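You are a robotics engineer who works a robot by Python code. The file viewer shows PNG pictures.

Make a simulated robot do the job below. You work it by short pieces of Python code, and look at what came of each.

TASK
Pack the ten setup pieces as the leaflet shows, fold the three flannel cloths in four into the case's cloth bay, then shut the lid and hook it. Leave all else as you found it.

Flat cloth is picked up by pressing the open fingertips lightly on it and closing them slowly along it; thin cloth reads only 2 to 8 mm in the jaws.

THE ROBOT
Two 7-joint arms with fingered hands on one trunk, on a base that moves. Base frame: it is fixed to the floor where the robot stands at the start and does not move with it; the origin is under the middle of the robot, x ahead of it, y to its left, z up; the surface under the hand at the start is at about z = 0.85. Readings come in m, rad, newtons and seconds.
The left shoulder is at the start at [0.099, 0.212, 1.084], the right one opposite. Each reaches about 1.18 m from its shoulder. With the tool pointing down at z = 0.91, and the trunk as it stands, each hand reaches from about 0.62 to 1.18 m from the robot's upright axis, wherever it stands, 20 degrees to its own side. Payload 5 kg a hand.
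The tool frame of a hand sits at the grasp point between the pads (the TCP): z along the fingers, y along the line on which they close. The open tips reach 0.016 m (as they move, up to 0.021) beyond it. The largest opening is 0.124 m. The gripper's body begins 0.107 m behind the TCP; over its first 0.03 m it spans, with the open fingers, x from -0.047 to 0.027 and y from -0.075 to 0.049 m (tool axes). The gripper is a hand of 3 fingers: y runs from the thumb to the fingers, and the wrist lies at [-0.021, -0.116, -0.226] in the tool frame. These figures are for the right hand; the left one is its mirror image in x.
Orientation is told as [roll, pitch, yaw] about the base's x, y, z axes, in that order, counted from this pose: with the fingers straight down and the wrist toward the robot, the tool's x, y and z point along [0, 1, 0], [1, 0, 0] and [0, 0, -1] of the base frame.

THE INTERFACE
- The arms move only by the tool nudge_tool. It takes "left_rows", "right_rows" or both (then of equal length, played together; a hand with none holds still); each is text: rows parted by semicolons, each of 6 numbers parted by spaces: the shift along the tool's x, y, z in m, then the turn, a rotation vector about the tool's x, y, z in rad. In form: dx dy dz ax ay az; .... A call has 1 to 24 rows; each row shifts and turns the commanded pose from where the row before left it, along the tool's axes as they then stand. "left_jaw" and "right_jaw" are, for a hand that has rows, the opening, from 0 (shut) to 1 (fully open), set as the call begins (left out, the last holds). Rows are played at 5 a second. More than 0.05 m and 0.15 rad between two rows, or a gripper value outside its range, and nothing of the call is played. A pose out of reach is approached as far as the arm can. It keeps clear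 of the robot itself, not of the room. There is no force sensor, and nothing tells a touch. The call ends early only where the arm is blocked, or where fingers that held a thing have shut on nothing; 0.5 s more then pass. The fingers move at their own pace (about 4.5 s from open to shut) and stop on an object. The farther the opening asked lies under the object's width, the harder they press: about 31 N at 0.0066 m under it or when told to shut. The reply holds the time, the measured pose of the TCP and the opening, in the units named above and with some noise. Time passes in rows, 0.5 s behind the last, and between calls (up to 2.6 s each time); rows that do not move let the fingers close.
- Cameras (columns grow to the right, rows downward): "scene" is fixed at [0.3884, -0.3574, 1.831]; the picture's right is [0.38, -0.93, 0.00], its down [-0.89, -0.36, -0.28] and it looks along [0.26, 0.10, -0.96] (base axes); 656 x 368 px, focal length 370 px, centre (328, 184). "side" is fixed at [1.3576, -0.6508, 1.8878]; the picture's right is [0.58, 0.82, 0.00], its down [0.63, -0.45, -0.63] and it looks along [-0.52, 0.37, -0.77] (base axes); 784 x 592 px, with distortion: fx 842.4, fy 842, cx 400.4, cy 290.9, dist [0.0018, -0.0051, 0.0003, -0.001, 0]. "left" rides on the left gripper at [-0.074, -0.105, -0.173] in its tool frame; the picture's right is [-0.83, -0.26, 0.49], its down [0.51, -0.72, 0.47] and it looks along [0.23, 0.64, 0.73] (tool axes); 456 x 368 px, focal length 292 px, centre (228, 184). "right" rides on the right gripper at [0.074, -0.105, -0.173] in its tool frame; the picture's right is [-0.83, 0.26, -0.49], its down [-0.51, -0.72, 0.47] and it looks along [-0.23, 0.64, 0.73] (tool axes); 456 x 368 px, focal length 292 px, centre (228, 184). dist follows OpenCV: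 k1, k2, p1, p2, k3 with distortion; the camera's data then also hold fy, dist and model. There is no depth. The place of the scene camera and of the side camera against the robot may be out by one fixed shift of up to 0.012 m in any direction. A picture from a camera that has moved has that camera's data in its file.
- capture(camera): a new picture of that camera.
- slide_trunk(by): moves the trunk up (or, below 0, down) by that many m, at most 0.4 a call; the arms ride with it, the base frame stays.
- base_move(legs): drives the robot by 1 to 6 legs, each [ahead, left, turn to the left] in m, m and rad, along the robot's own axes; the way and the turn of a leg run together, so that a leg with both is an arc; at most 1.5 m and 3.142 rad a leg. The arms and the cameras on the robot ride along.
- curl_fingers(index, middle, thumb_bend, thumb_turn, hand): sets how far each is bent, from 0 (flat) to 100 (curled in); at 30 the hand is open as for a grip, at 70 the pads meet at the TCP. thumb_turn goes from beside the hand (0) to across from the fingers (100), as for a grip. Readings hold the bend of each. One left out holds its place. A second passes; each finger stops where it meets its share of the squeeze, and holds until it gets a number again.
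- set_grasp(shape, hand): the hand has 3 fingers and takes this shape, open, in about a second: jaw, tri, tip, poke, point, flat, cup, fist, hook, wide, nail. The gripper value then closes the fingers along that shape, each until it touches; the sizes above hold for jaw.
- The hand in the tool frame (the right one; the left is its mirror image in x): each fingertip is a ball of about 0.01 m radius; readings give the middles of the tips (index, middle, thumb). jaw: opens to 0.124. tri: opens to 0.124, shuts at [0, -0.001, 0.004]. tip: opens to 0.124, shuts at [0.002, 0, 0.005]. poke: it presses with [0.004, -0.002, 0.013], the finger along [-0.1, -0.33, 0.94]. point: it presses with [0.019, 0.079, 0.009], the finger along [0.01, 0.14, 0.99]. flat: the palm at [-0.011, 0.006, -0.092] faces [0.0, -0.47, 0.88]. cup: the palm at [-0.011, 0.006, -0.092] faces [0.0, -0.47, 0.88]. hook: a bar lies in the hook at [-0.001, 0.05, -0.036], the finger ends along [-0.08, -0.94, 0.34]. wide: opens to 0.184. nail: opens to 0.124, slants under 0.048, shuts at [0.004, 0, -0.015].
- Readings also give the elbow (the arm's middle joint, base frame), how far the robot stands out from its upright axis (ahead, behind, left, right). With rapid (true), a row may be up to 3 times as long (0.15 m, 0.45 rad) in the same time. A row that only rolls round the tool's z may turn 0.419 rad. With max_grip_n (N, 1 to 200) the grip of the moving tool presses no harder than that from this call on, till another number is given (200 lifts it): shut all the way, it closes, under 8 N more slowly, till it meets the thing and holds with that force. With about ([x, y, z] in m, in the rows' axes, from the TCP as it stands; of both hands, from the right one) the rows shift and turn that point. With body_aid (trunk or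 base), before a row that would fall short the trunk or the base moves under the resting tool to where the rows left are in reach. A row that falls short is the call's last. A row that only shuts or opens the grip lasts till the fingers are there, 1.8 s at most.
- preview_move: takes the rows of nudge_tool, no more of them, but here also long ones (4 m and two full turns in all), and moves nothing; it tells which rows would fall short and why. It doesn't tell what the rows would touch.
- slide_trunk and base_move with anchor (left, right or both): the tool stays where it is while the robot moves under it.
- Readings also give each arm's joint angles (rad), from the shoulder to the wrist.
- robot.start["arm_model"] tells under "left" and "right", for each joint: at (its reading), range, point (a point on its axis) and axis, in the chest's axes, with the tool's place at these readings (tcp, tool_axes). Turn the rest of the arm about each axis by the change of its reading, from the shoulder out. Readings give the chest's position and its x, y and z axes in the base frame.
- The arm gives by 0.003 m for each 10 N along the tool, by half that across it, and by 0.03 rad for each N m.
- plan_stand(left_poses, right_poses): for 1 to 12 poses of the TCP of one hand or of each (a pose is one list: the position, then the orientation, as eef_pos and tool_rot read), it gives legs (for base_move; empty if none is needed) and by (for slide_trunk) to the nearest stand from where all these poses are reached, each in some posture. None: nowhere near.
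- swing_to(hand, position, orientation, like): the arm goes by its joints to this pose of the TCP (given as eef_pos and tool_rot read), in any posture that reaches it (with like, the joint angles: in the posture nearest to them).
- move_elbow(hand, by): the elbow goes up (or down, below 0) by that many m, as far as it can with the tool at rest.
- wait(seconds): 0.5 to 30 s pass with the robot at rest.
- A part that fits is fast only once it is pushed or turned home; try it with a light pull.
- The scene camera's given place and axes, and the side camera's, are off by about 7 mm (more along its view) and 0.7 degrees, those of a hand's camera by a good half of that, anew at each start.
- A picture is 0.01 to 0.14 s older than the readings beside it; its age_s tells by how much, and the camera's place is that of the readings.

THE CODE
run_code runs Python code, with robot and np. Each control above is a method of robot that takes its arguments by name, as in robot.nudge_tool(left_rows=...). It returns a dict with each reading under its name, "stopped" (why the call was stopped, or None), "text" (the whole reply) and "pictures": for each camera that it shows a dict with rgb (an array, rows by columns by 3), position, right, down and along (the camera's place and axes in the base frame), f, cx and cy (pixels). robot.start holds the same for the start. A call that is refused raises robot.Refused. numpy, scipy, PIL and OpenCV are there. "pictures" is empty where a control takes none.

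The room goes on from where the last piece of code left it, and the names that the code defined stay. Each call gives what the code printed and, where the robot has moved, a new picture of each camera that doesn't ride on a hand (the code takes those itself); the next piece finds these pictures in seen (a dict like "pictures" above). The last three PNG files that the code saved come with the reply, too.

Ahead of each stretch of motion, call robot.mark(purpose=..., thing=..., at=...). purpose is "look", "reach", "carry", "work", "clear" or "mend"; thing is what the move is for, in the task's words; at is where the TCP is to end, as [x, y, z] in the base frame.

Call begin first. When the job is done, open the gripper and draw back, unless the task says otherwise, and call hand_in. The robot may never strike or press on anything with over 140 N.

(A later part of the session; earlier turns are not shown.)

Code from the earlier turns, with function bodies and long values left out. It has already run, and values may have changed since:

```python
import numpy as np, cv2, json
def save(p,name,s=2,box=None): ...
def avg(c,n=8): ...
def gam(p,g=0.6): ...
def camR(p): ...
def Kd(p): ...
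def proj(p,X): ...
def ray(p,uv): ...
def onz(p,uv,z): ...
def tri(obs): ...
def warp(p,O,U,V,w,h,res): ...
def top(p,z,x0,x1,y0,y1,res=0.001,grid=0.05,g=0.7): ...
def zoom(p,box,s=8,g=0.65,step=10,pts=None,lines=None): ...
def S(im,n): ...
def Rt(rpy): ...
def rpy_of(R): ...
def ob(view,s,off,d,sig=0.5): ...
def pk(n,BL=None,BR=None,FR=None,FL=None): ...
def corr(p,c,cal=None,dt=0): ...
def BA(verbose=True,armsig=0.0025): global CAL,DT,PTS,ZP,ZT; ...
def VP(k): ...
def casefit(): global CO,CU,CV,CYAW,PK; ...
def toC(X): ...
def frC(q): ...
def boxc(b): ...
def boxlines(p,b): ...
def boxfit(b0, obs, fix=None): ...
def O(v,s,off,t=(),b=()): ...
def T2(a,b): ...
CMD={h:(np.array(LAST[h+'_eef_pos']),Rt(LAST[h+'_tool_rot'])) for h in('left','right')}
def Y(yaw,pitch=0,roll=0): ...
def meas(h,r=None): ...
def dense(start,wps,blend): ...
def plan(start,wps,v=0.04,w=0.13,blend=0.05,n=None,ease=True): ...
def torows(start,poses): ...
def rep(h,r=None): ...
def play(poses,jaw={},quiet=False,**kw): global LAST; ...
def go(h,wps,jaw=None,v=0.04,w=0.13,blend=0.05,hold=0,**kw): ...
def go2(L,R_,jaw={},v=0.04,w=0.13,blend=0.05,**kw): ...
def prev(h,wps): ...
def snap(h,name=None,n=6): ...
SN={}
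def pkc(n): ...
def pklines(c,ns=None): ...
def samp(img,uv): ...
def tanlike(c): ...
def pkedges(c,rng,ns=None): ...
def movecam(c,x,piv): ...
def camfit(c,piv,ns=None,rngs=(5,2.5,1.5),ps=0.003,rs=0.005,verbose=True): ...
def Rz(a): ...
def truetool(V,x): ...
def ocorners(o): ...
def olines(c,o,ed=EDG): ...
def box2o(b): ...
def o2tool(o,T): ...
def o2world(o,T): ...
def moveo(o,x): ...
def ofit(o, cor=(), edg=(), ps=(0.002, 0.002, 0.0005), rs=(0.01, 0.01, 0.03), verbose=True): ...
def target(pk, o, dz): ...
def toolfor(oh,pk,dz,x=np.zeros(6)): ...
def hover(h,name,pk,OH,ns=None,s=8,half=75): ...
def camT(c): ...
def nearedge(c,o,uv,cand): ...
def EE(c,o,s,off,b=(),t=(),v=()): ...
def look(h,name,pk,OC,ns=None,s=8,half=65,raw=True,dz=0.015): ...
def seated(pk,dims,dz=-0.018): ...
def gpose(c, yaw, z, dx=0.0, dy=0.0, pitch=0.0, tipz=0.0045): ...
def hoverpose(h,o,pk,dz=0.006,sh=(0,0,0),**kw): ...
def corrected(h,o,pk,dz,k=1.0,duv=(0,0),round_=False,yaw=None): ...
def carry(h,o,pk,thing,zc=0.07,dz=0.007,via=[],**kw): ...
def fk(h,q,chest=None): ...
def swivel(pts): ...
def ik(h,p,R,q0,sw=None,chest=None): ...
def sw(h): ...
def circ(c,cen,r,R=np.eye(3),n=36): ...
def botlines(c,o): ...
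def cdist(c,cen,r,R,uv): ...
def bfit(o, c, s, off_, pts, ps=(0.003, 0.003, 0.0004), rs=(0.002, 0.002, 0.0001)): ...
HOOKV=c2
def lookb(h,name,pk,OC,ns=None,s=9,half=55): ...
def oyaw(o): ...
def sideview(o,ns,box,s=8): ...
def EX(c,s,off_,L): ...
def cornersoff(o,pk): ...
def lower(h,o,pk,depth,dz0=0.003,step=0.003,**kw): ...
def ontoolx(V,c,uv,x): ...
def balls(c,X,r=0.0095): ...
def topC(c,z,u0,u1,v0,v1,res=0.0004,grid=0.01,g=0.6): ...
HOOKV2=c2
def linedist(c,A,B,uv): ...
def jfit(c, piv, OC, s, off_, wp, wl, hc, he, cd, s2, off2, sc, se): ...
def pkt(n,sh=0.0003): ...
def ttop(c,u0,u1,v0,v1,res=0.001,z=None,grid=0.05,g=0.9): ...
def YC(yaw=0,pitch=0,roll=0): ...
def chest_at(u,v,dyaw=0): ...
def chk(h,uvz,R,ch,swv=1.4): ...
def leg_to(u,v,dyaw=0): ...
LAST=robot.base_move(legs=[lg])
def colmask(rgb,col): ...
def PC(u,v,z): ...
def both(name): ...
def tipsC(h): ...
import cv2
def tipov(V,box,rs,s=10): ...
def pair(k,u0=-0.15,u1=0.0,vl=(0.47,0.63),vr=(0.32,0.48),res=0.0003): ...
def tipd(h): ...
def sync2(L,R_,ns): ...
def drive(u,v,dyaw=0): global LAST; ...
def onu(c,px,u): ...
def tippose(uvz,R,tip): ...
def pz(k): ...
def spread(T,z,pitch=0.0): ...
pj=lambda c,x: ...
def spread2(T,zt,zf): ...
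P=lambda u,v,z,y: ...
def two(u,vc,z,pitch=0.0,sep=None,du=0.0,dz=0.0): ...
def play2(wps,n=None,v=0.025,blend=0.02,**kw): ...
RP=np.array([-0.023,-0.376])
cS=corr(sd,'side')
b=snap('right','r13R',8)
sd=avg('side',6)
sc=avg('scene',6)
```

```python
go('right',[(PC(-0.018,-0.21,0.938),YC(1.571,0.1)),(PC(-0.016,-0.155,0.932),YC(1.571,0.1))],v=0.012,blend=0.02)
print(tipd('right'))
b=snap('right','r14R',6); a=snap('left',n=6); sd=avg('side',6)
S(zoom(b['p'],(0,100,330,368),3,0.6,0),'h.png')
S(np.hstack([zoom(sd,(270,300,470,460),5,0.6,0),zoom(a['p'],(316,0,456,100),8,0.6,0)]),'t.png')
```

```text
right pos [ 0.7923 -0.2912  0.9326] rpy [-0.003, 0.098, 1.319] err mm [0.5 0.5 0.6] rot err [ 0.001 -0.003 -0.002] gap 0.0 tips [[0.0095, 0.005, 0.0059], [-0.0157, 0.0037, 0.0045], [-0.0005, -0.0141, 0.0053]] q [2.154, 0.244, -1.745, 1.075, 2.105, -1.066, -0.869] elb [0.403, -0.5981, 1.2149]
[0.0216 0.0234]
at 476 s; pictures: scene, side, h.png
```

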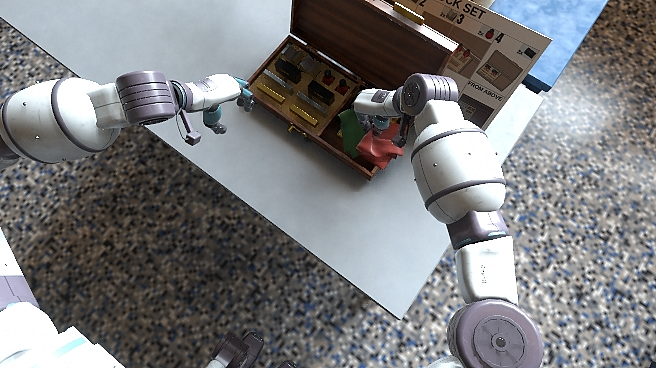

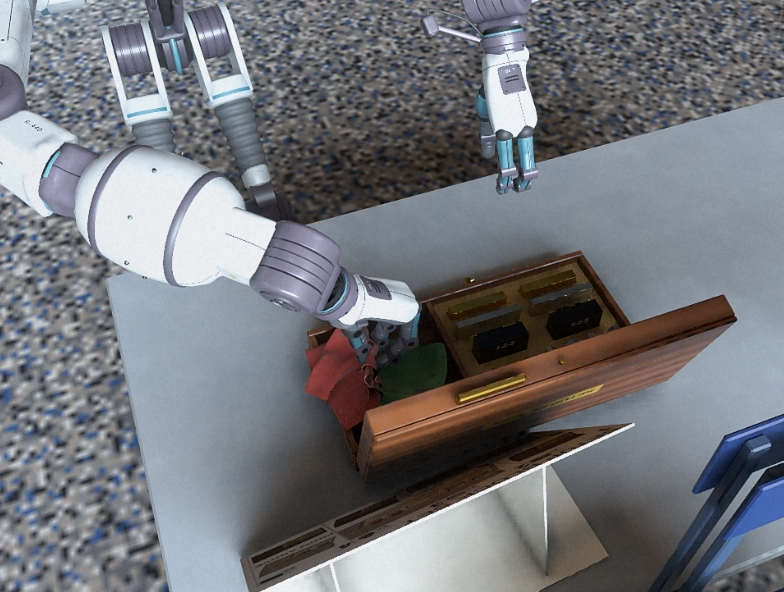

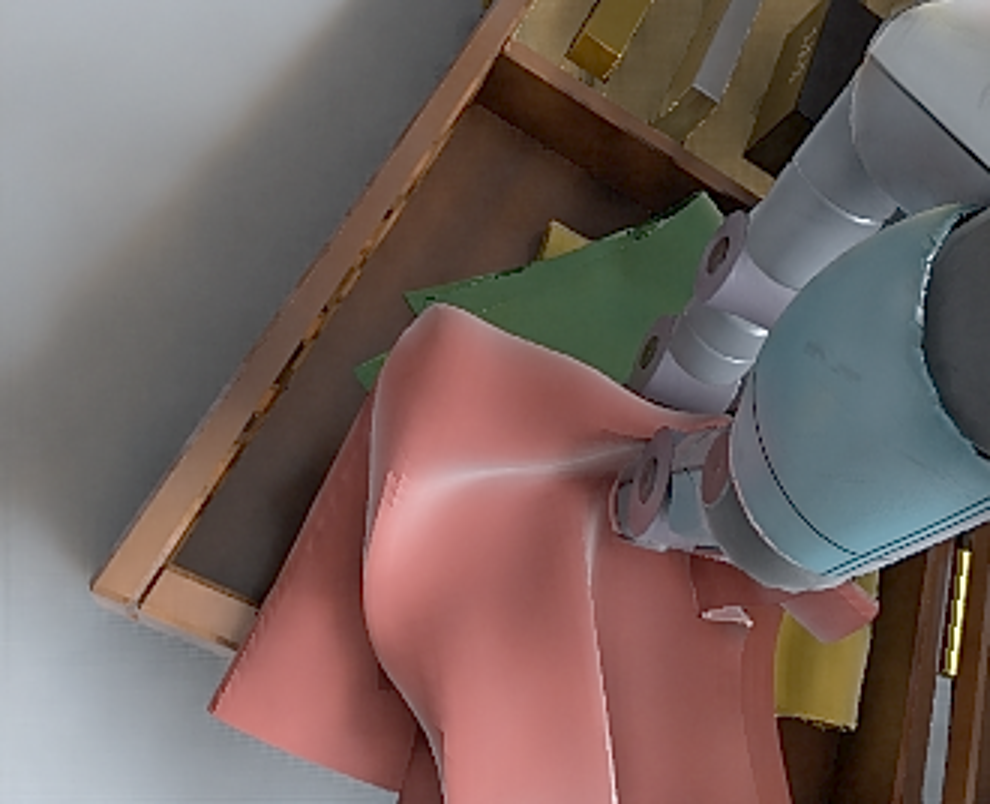

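```python
sd=avg('side',8); sc=avg('scene',8)
S(np.hstack([zoom(sd,(270,300,470,460),5,0.6,0),zoom(sc,(325,90,425,190),8,0.6,0)]),'t3.png')
S(np.hstack([np.array(topC(c_,0.90,-0.13,0.13,-0.28,-0.03,0.0005,0.02)) for c_ in (corr(sd,'side'),corr(b['p'],'right'),corr(sc,'scene'))]),'t4.png')
```

```text
at 476 s; pictures: t3.png, t4.png
```

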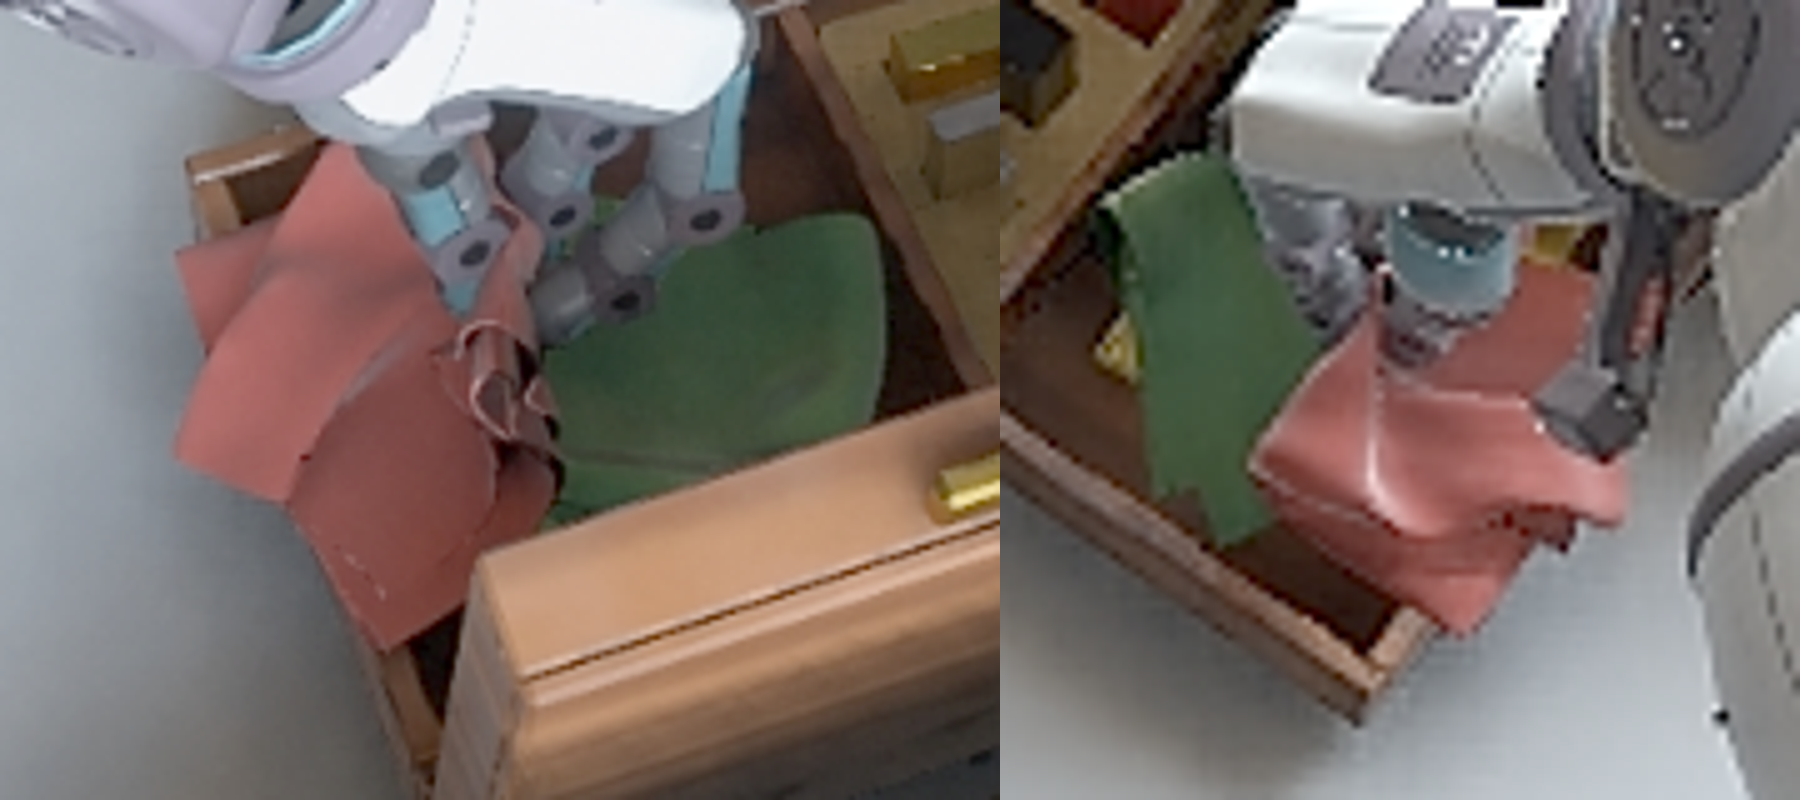

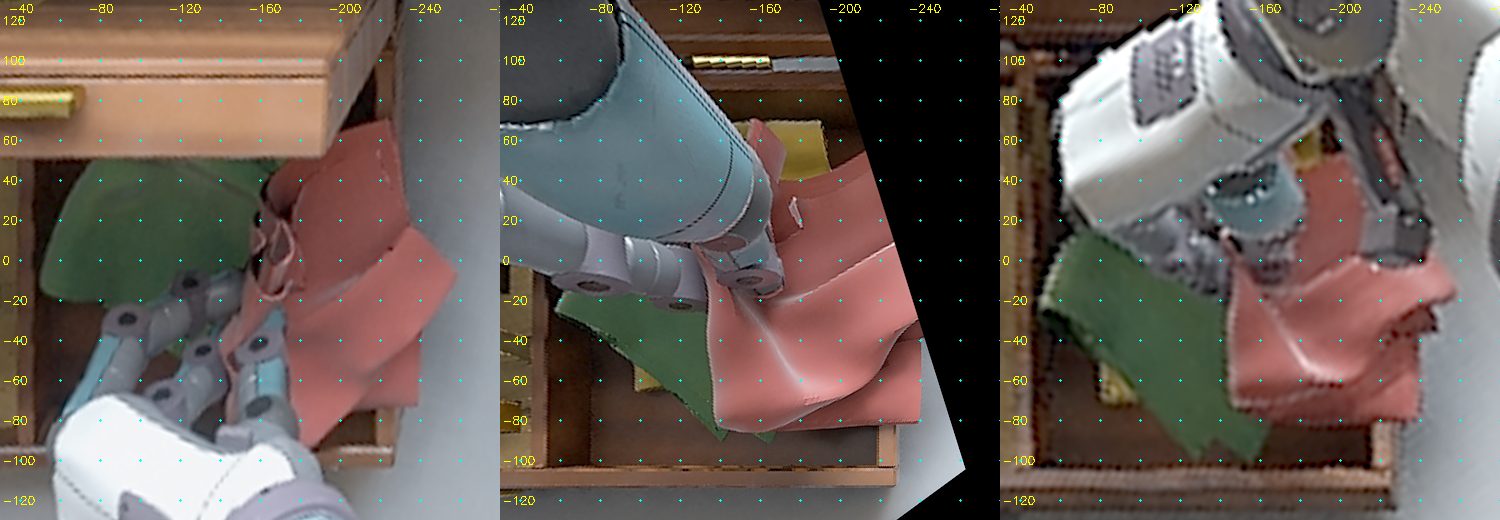

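```python
go('right',[(PC(-0.013,-0.12,0.931),YC(1.571,0.1)),(PC(-0.011,-0.098,0.923),YC(1.571,0.12))],v=0.011,blend=0.02)
print(tipd('right'))
b=snap('right','r15R',6); a=snap('left',n=6); sd=avg('side',6); sc=avg('scene',6)
S(zoom(b['p'],(0,100,330,368),3,0.6,0),'h1.png')
S(np.hstack([zoom(sd,(290,300,490,460),5,0.6,0),zoom(a['p'],(296,0,456,114),7,0.6,0)[:798].repeat(1,0) if False else cv2.resize(zoom(a['p'],(296,0,456,114),7,0.6,0),(1120,800))]),'t3.png')
S(np.hstack([np.array(topC(c_,0.895,-0.13,0.13,-0.28,-0.03,0.0005,0.02)) for c_ in (corr(sd,'side'),corr(b['p'],'right'),corr(a['p'],'left'))]),'t4.png')
```

```text
right pos [ 0.811  -0.2374  0.9238] rpy [-0.002, 0.117, 1.32] err mm [0.3 0.3 0.8] rot err [ 0.002 -0.003 -0.001] gap 0.0 tips [[0.0095, 0.005, 0.0059], [-0.0157, 0.0037, 0.0045], [-0.0005, -0.0141, 0.0053]] q [2.136, 0.117, -1.747, 0.949, 2.094, -1.077, -0.859] elb [0.4228, -0.5399, 1.2089]
[0.0216 0.0234]
at 480 s; pictures: scene, side, h1.png, t4.png
```

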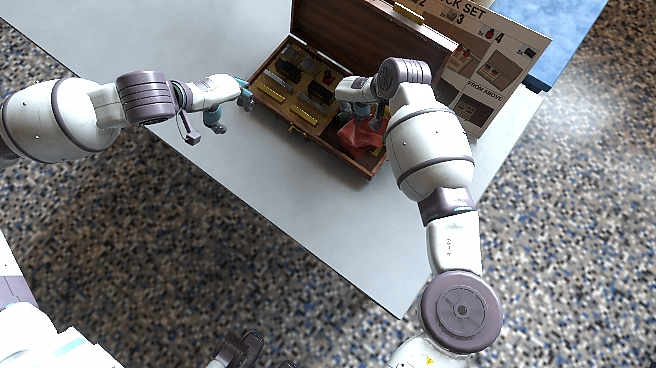

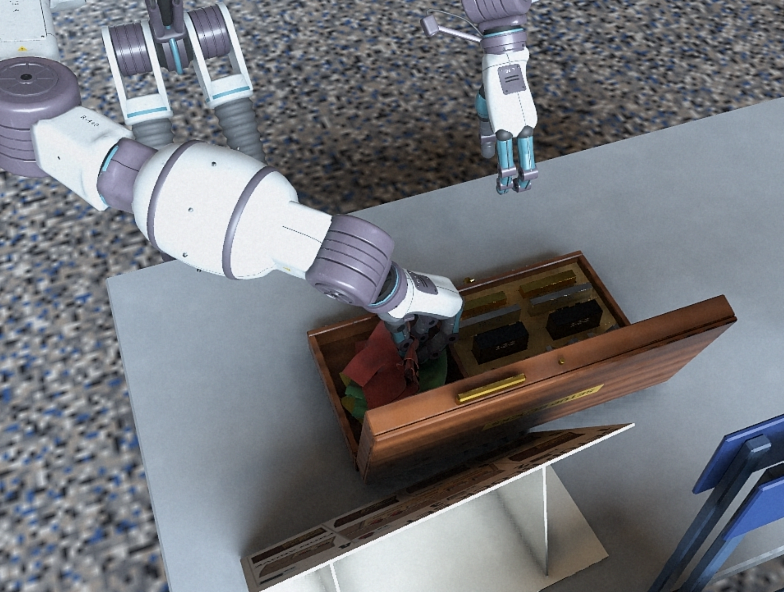

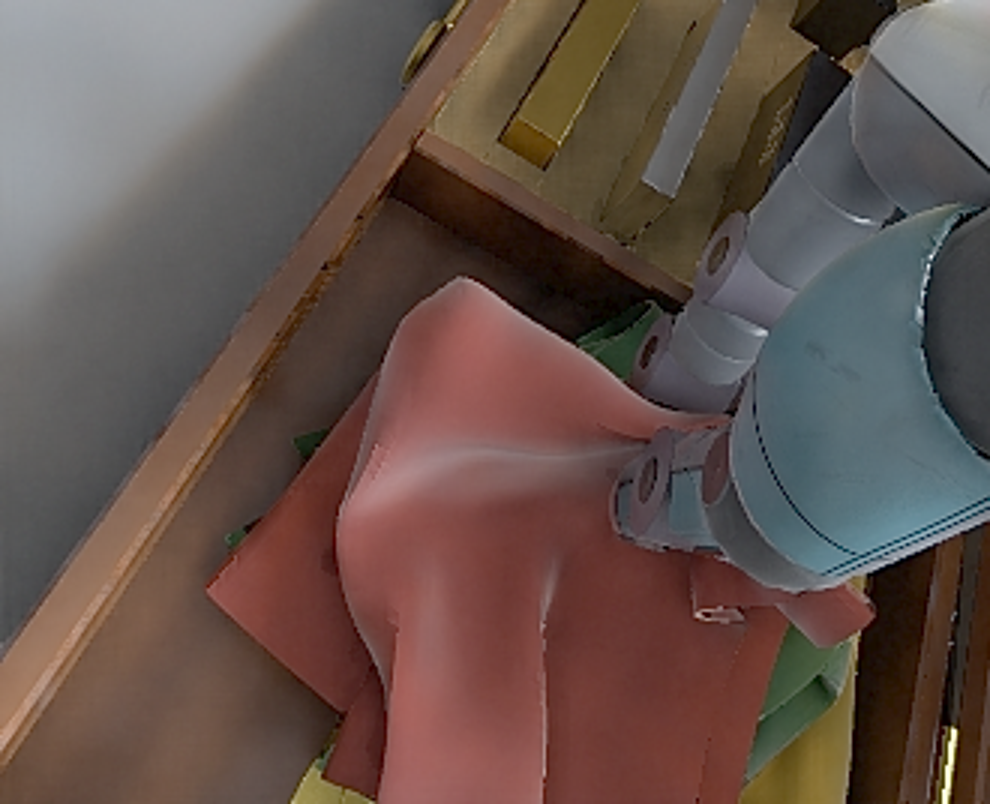

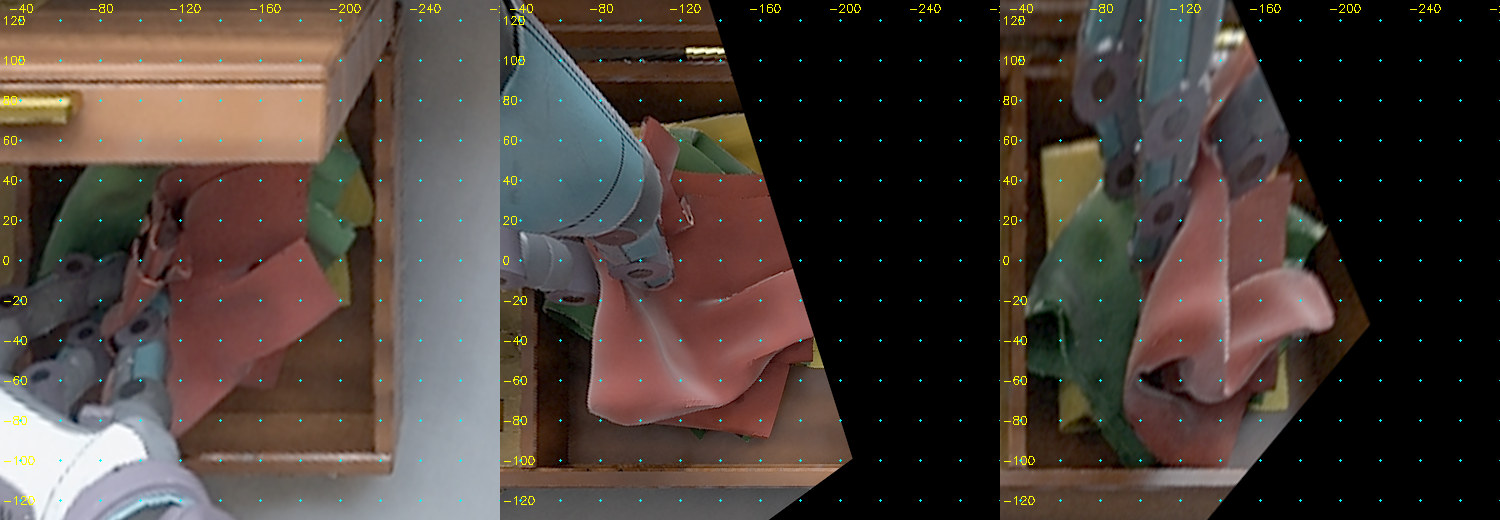

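```python
R=CMD['right'][1]
robot.mark(purpose='clear',thing='red flannel cloth',at=list(PC(-0.02,-0.09,0.99)))
play({'right':plan(CMD['right'],[(PC(-0.011,-0.076,0.934),R)],n=7,ease=False)},{'right':0.06})
b=snap('right','r16R',6); a=snap('left',n=6); sd=avg('side',6)
S(zoom(b['p'],(0,100,330,368),3,0.6,0),'h1.png')
S(np.hstack([zoom(sd,(290,300,490,460),5,0.6,0),cv2.resize(zoom(a['p'],(296,0,456,114),7,0.6,0),(1120,800))]),'t5.png')
```

```text
right pos [ 0.8169 -0.2161  0.9341] rpy [-0.002, 0.117, 1.32] err mm [0.7 0.3 0.1] rot err [ 0.002 -0.003 -0.001] gap 0.0588 tips [[0.0095, 0.0392, 0.0057], [-0.0158, 0.0398, 0.0053], [-0.0003, -0.042, 0.0038]] q [2.14, 0.073, -1.731, 0.908, 2.089, -1.094, -0.85] elb [0.429, -0.5201, 1.2108]
at 482 s; pictures: scene, side, h1.png
```

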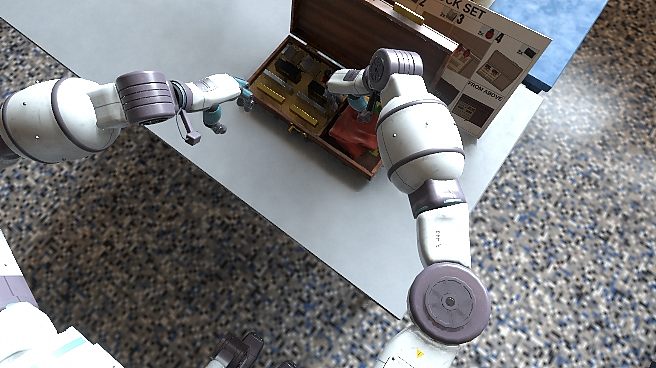

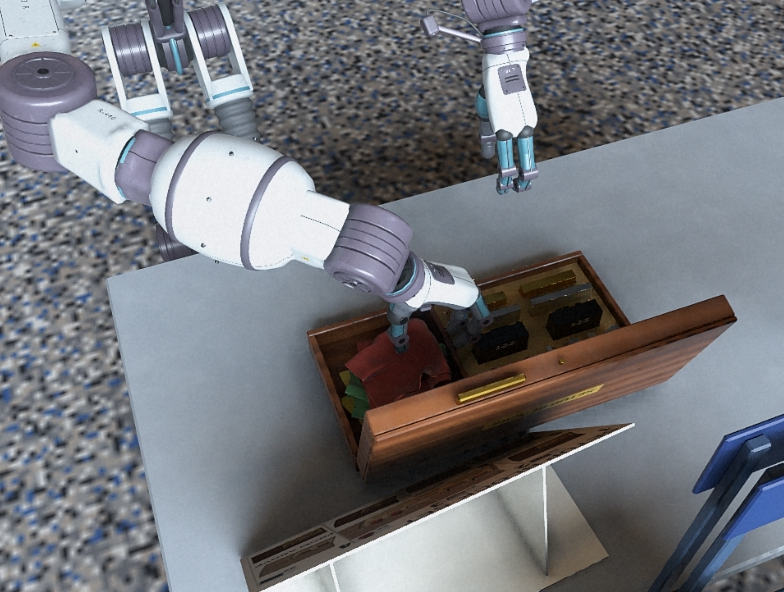

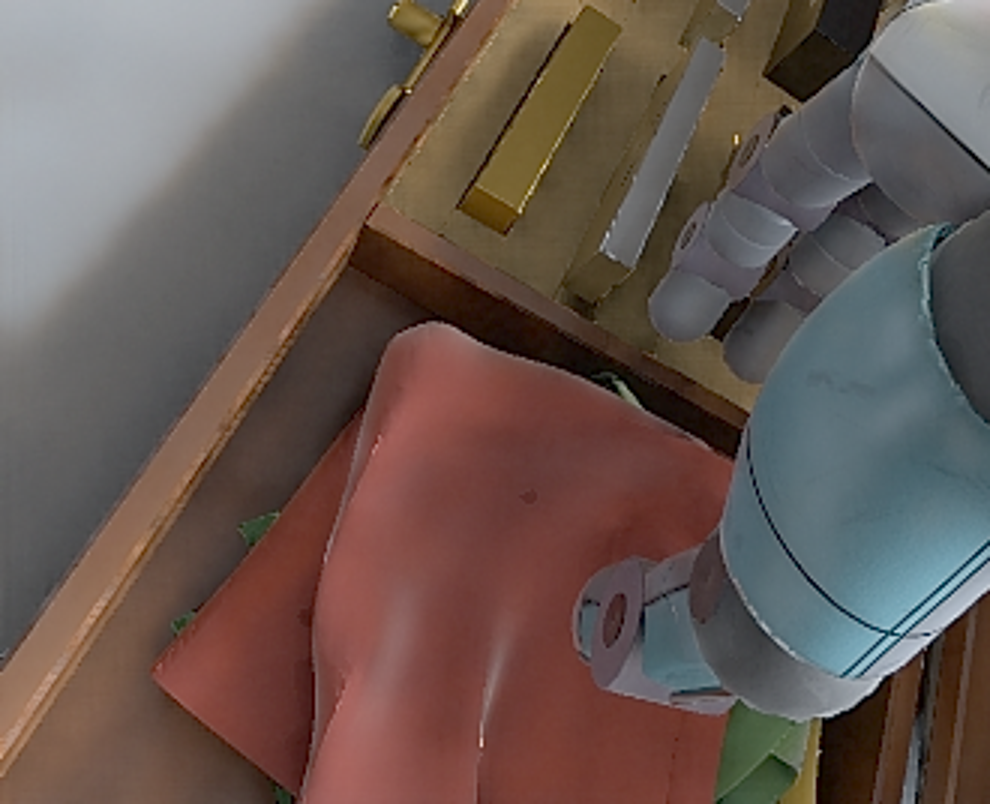

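```python
robot.mark(purpose='clear',thing='red flannel cloth',at=list(PC(0.0,-0.11,1.05)))
go('right',[(PC(-0.011,-0.078,0.97),YC(1.571,0.1)),(PC(0.0,-0.13,1.05),YC(1.571,0.0))],v=0.028,blend=0.03)
b=snap('right','r17R',10); a=snap('left','r17L',n=10); sd=avg('side',10); sc=avg('scene',8)
S(zoom(b['p'],(0,0,456,368),2.4,0.6,0),'h1.png')
S(np.hstack([zoom(sd,(310,300,470,440),6,0.55,0),cv2.resize(zoom(a['p'],(296,0,456,120),7,0.55,0),(1120,840))]),'t6.png')
```

```text
right pos [ 0.8137 -0.2714  1.0503] rpy [-0.002, -0.002, 1.319] err mm [0.2 0.  0.3] rot err [ 0.001 -0.002 -0.003] gap 0.0588 tips [[0.0095, 0.0392, 0.0057], [-0.0158, 0.0398, 0.0053], [-0.0003, -0.042, 0.0038]] q [2.232, 0.208, -1.646, 0.977, 2.19, -1.161, -0.887] elb [0.4059, -0.5811, 1.2558]
at 483 s; pictures: scene, side, h1.png
```

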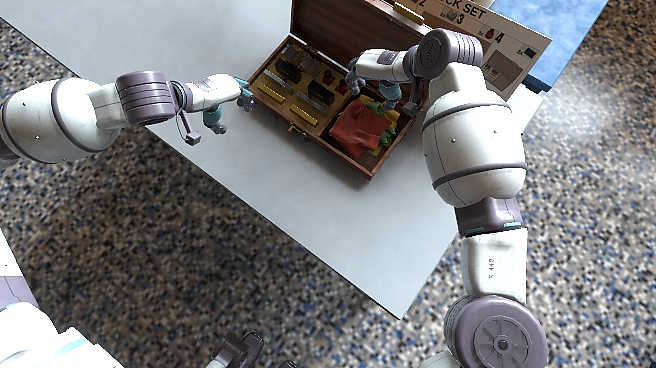

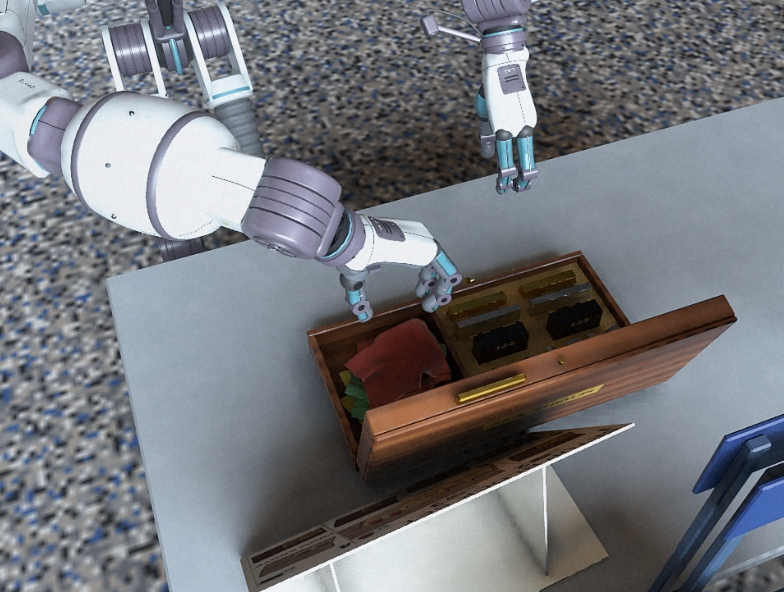

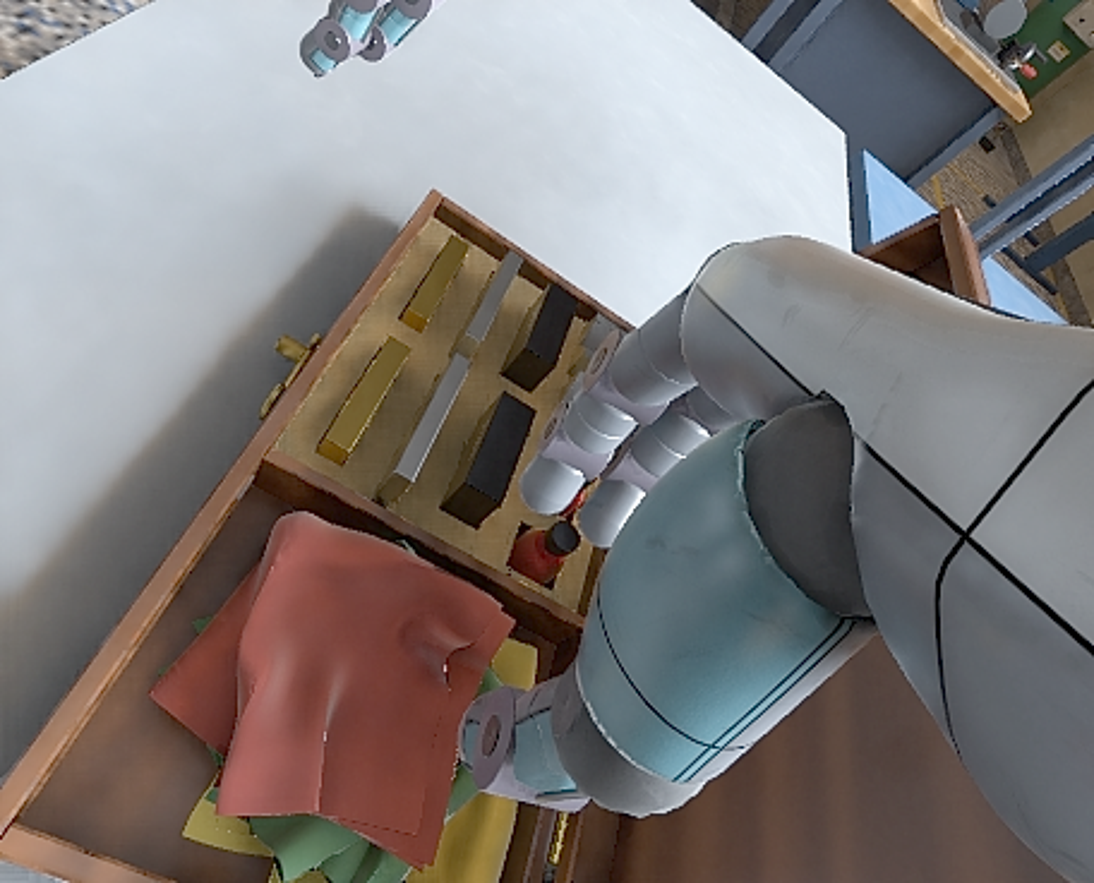

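```python
S(zoom(sd,(330,305,470,425),7,0.5,10),'a1.png')
S(zoom(a['p'],(296,0,456,120),6,0.55,10),'a2.png')
S(zoom(b['p'],(50,195,230,368),5,0.55,10),'a3.png')
```

```text
at 483 s; pictures: a1.png, a2.png, a3.png
```

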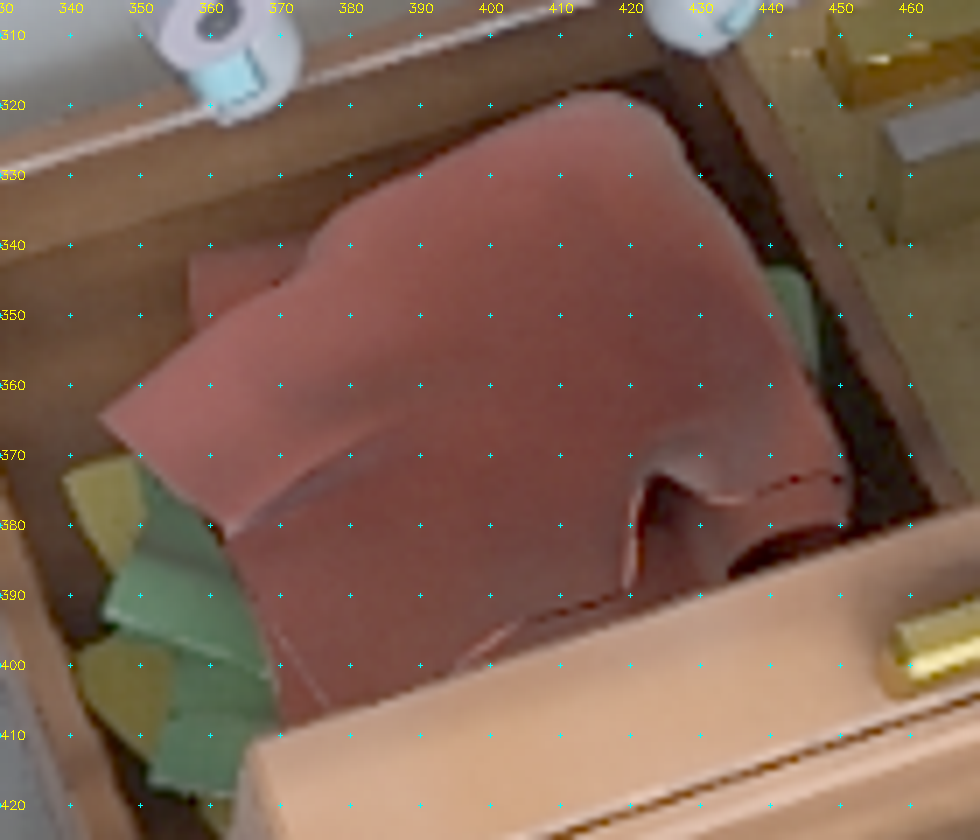

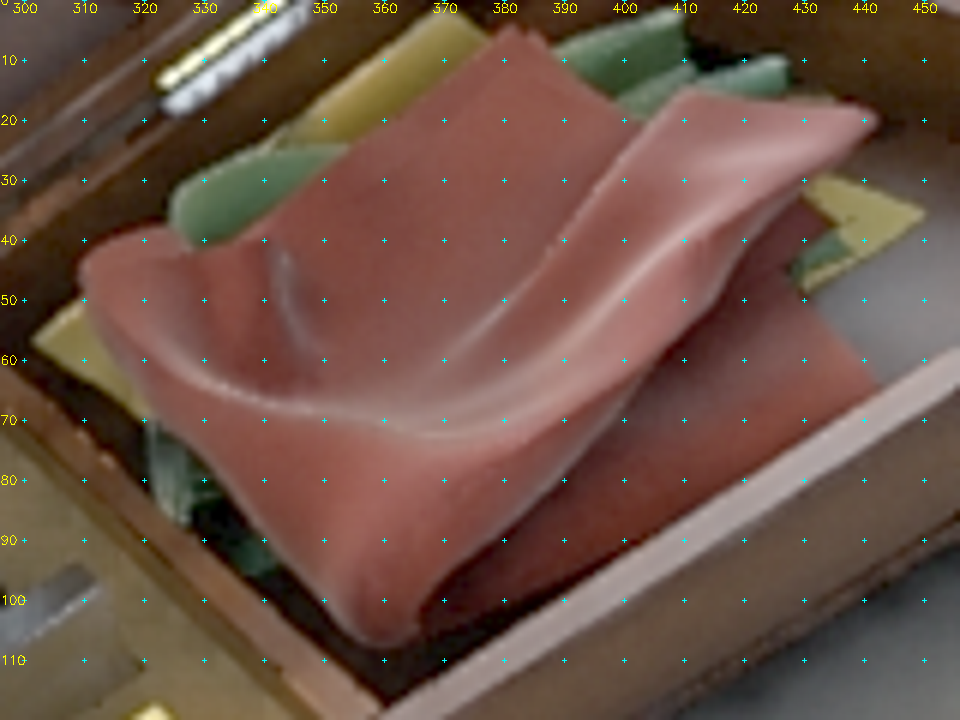

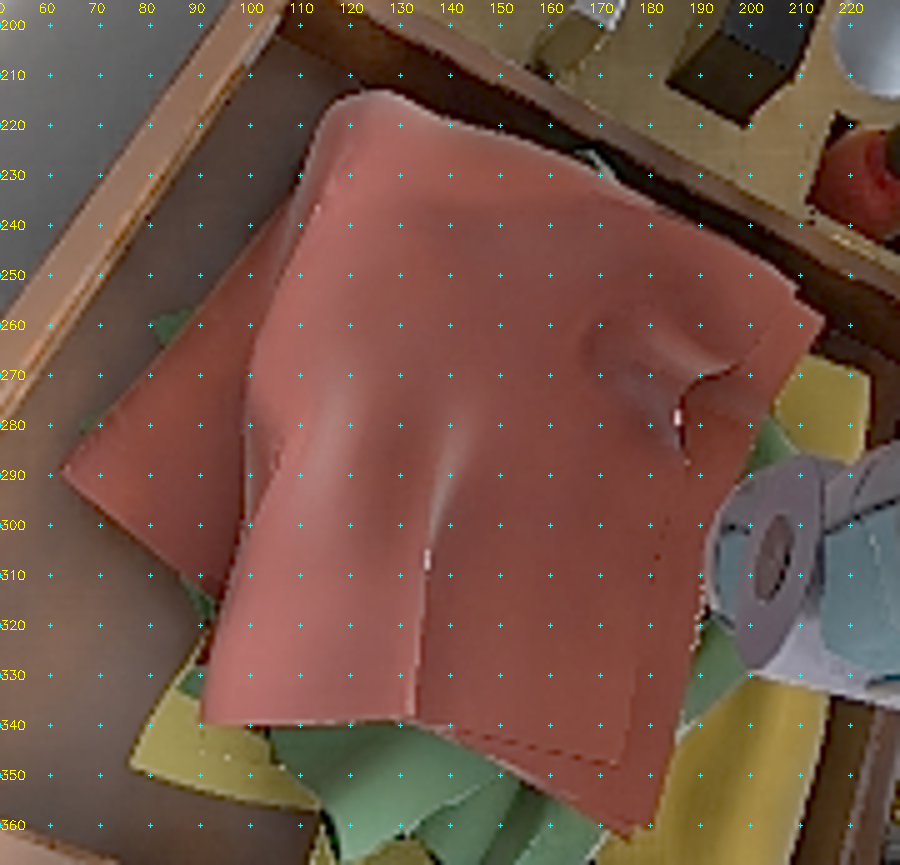

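```python
cS=corr(sd,'side'); cL=corr(a['p'],'left'); cR=corr(b['p'],'right')
for k,o in {'centre':[(cR,(122,215)),(cL,(360,103)),(cS,(417,320))],'topend':[(cR,(90,340)),(cL,(442,20)),(cS,(344.5,364.5))],'topend2':[(cR,(132,339)),(cL,(409,15)),(cS,(362,382))],
 'hemloop':[(cR,(210,255)),(cL,(310,45)),(cS,(451,375))],'corner':[(cR,(180,360)),(cL,(382,4))],'botend':[(cR,(62,288.5)),(cS,(357,342))]}.items():
    X,r=tri(o); print(k,toC(X).round(4),np.round(r,1).tolist())
sd=avg('side',20); sc=avg('scene',20)
S(zoom(sd,(440,345,590,425),7,0.6,10),'a1.png')
S(zoom(sc,(370,0,450,50),12,0.6,10),'a2.png')
print([k for k in SN if not k[0] in 'ygr'])
```

```text
centre [-0.0769 -0.0624  0.8844] [[0.6, 0.2], [3.1, -0.7], [2.0, -0.2]]
topend [-0.0403 -0.1923  0.8867] [[2.7, -0.4], [0.7, 0.8], [-0.9, -0.6]]
topend2 [-0.0028 -0.1789  0.8891] [[3.2, 0.2], [1.0, 1.4], [-0.9, -1.1]]
hemloop [ 0.0423 -0.0648  0.9082] [[3.3, -0.6], [1.3, 1.8], [-1.4, -0.6]]
corner [ 0.0515 -0.1796  0.8883] [[1.4, -0.7], [1.2, 0.1]]
botend [-0.0911 -0.156   0.8557] [[-0.0, -0.0], [-0.1, -0.0]]
['Va0', 'Va1', 'Va2', 'Va3', 'Va4', 'Vb0', 'Vb1', 'Vb2', 'Vb3', 'Ba0', 'Ba1', 'Ba2', 'Ba3', 'Bb0', 'Bb1', 'Bb2', 'Bb3', 'Ka0', 'Kb0', 'Ka1', 'Kb1', 'Ka2', 'Ka3', 'Kb2', 'cloths0', 'Kb3', 'Pa0', 'Pa1', 'Pa2', 'Pa3', 'Pa4', 'Pa5', 'Pa6', 'Pa7', 'Pa8', 'Pa9', 'Pb0', 'Pb1', 'Pb2', 'Pb3', 'Pb4', 'Ra0', 'Ra1', 'Ra2', 'Ra3', 'Ra4', 'Rb0', 'Rb1', 'Rb2', 'Rb3', 'Rb4', 'cloths1']
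at 483 s; pictures: a1.png, a2.png
```

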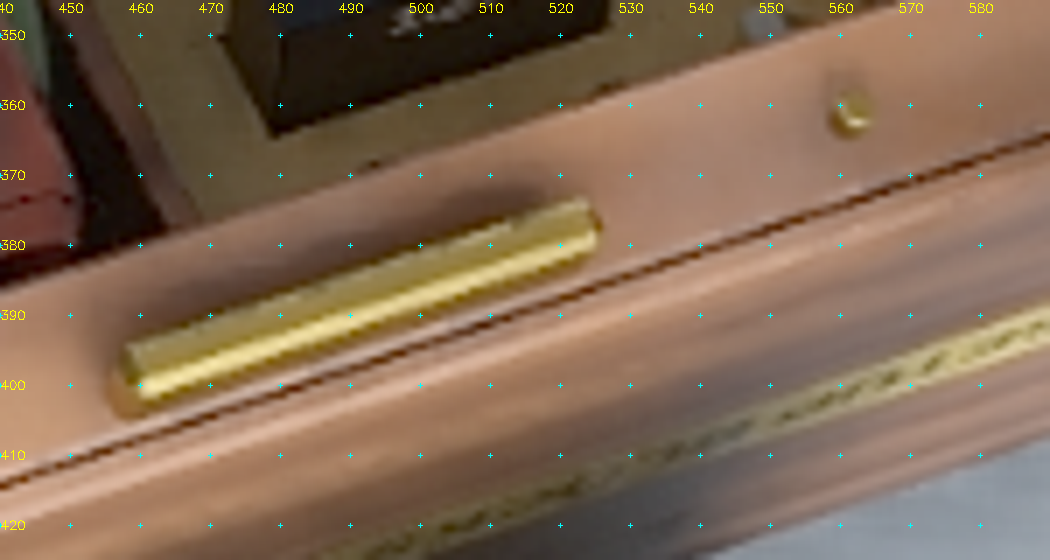

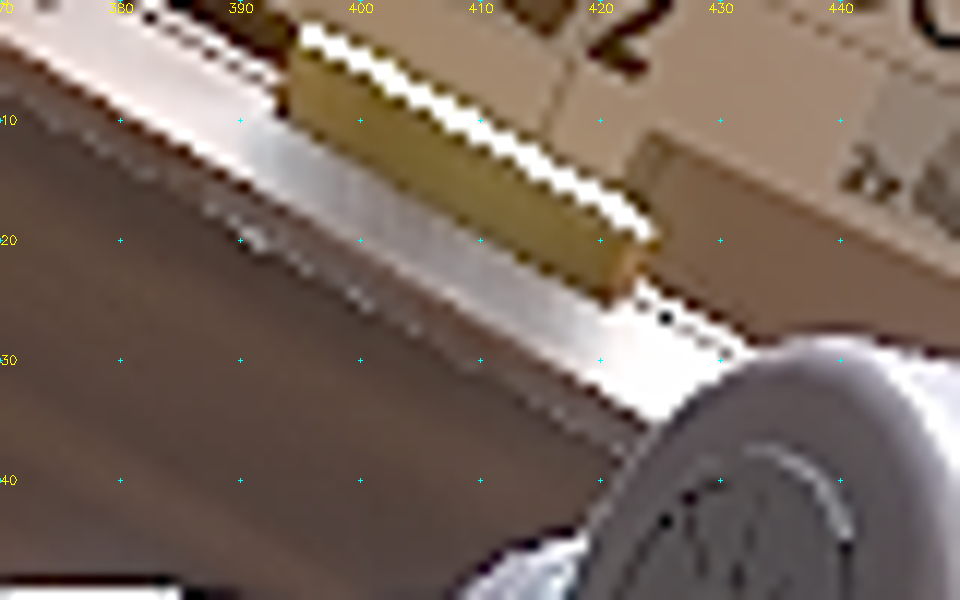

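```python
cS=corr(sd,'side'); cC=corr(sc,'scene')
HU,HZ=0.111,0.892
def lidc(X,th=np.radians(105.5)):
    c=toC(X); d=np.array([c[0]-HU,c[2]-HZ]); return np.array([d@[-np.cos(th),np.sin(th)],d@[np.sin(th),np.cos(th)],c[1]])
for k,o in {'tabR_front_top':[(cS,(457.5,394.5)),(cC,(424,20.5))],'tabL_front_top':[(cS,(523,373.5)),(cC,(394.7,3.5))]}.items():
    X,r=tri(o); print(k,toC(X).round(4),lidc(X).round(4),np.round(r,1).tolist())
def onr(c,px,r,th=np.radians(105.5)):
    A=onz(c,px,1.0); B=onz(c,px,1.2); ra,rb=lidc(A,th)[0],lidc(B,th)[0]; return lidc(A+(B-A)*(r-ra)/(rb-ra),th).round(4)
print('side: rim edge',onr(cS,(500,367),0.2195),'groove',onr(cS,(500,394),0.2195),'outer',onr(cS,(500,399),0.2195),'pin',onr(cS,(561.7,361.5),0.226))
print('tab top',onr(cS,(490,384),0.24),onr(cS,(492,391),0.24),'tab base back',onr(cS,(492,393.5),0.2195))
print('scene: tab base',onr(cC,(407,17.5),0.2195),'rim edge',onr(cC,(404,22),0.2195))
print(LAST['chest position'],LAST['chest axes'],LAST['trunk travel left (down, up)'])
for h in('left','right'):
    for pit in (0.25,0.15,0.0):
        print(h,pit,prev(h,[(PC(0.19,-0.09,1.16),YC(0,pit)),(PC(0.20,-0.09,1.11),YC(0,pit))])[:230].replace('\n',' | '))
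```

```text
tabR_front_top [ 0.1932 -0.1308  1.1189] [ 0.2406  0.0186 -0.1308] [[-0.1, -0.0], [-0.0, -0.0]]
tabL_front_top [ 0.1933 -0.0525  1.1183] [ 0.24    0.0189 -0.0525] [[0.8, -0.5], [0.3, 0.3]]
side: rim edge [ 0.2195 -0.001  -0.068 ] groove [ 0.2195  0.0278 -0.0802] outer [ 0.2195  0.033  -0.0824] pin [ 0.226   0.0165 -0.0012]
tab top [ 0.24    0.0186 -0.0927] [ 0.24    0.0266 -0.0937] tab base back [ 0.2195  0.0244 -0.0884]
scene: tab base [ 0.2195  0.0273 -0.0885] rim edge [ 0.2195  0.008  -0.0912]
[-0.004, -0.1977, 1.2063] [[0.839, -0.204, -0.5044], [0.2364, 0.9717, 0.0003], [0.4901, -0.1195, 0.8635]] [-0.391, 0.173]
left 0.25 left hand would fall short: row 1, 2 (row 1: the arm is stretched; short by 0.03 m and 0.017 rad; no clear posture reaches the last pose from here; it does with the base 0.1 m ahead and 0.0 to the left; it does with the tool turne
left 0.15 left hand would fall short: row 1, 2 (row 1: the arm is stretched; short by 0.005 m and 0.0 rad; no clear posture reaches the last pose from here; it does with the base 0.1 m ahead and 0.0 to the left; it does with the tool turned
left 0.0 every row is in reach | left fingertips at the last pose, as now bent (base frame): [[1.053, -0.299, 1.104], [1.059, -0.277, 1.104], [0.979, -0.272, 1.106]]
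right 0.25 right hand would fall short: row 1, 2 (row 1: the arm is stretched; short by 0.088 m and 0.628 rad; no clear posture reaches the last pose from here; it does with the base 0.2 m ahead and 0.0 to the left; with body_aid the robot l
right 0.15 right hand would fall short: row 1, 2 (row 1: the arm is stretched; short by 0.068 m and 0.471 rad; no clear posture reaches the last pose from here; it does with the base 0.2 m ahead and 0.0 to the left; with body_aid the robot l
right 0.0 right hand would fall short: row 1, 2 (row 1: the arm is stretched; short by 0.034 m and 0.227 rad; no clear posture reaches the last pose from here; it does with the base 0.2 m ahead and 0.0 to the left; it does with the tool tur
at 483 s; pictures: scene, side
```

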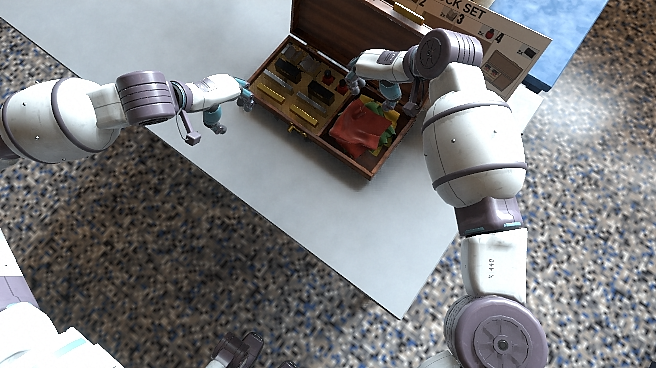

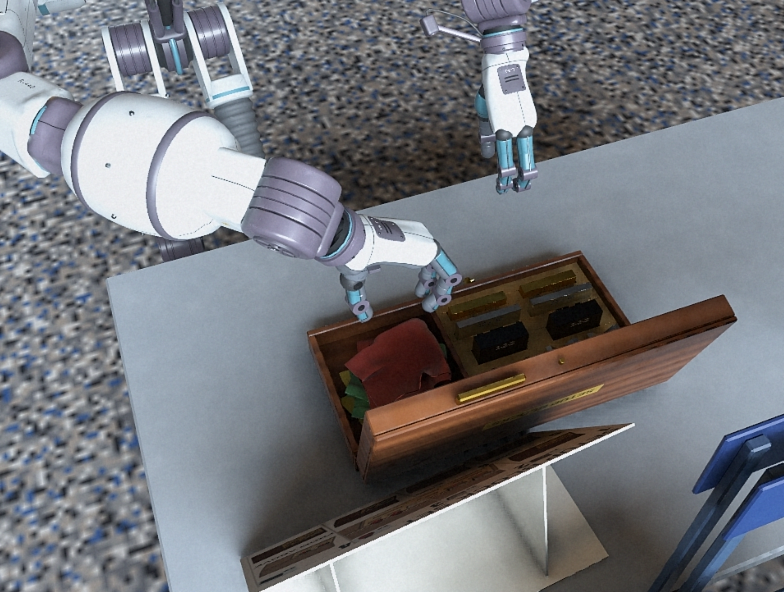

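```python
def hookcrop(p,cam,s=6,w=45):
    c=corr(p,cam); q=np.ravel(proj(c,frC([-0.115,0.02,0.875])))
    x,y=int(q[0]),int(q[1]); im=zoom(p,(x-w,y-w,x+w,y+w),s,0.55,0); return im
a=snap('left','hk0L',20)
views=[(a['p'],'left'),(SN['g6L']['p'],'left'),(SN['y27R']['p'],'right'),(SN['y36R']['p'],'right'),(SN['gr2R']['p'],'right'),(SN['Ba1']['p'],SN['Ba1']['cam'])]
ims=[hookcrop(p,cm,6,35) for p,cm in views]
S(np.vstack([np.hstack(ims[:3]),np.hstack(ims[3:])]),'a1.png')
print(type(HOOKV),HOOKV.keys() if isinstance(HOOKV,dict) else '')
for V in (HOOKV,HOOKV2):
    p=V['p'] if 'p' in V else V
    print(toC(p['position']).round(3),V.get('cam'))
```

```text
<class 'dict'> dict_keys(['position', 'right', 'down', 'along', 'f', 'cx', 'cy', 'age_s', 'rgb', 'told'])
[-0.267  0.067  1.101] None
[-0.328  0.118  1.089] None
at 483 s; pictures: a1.png
```

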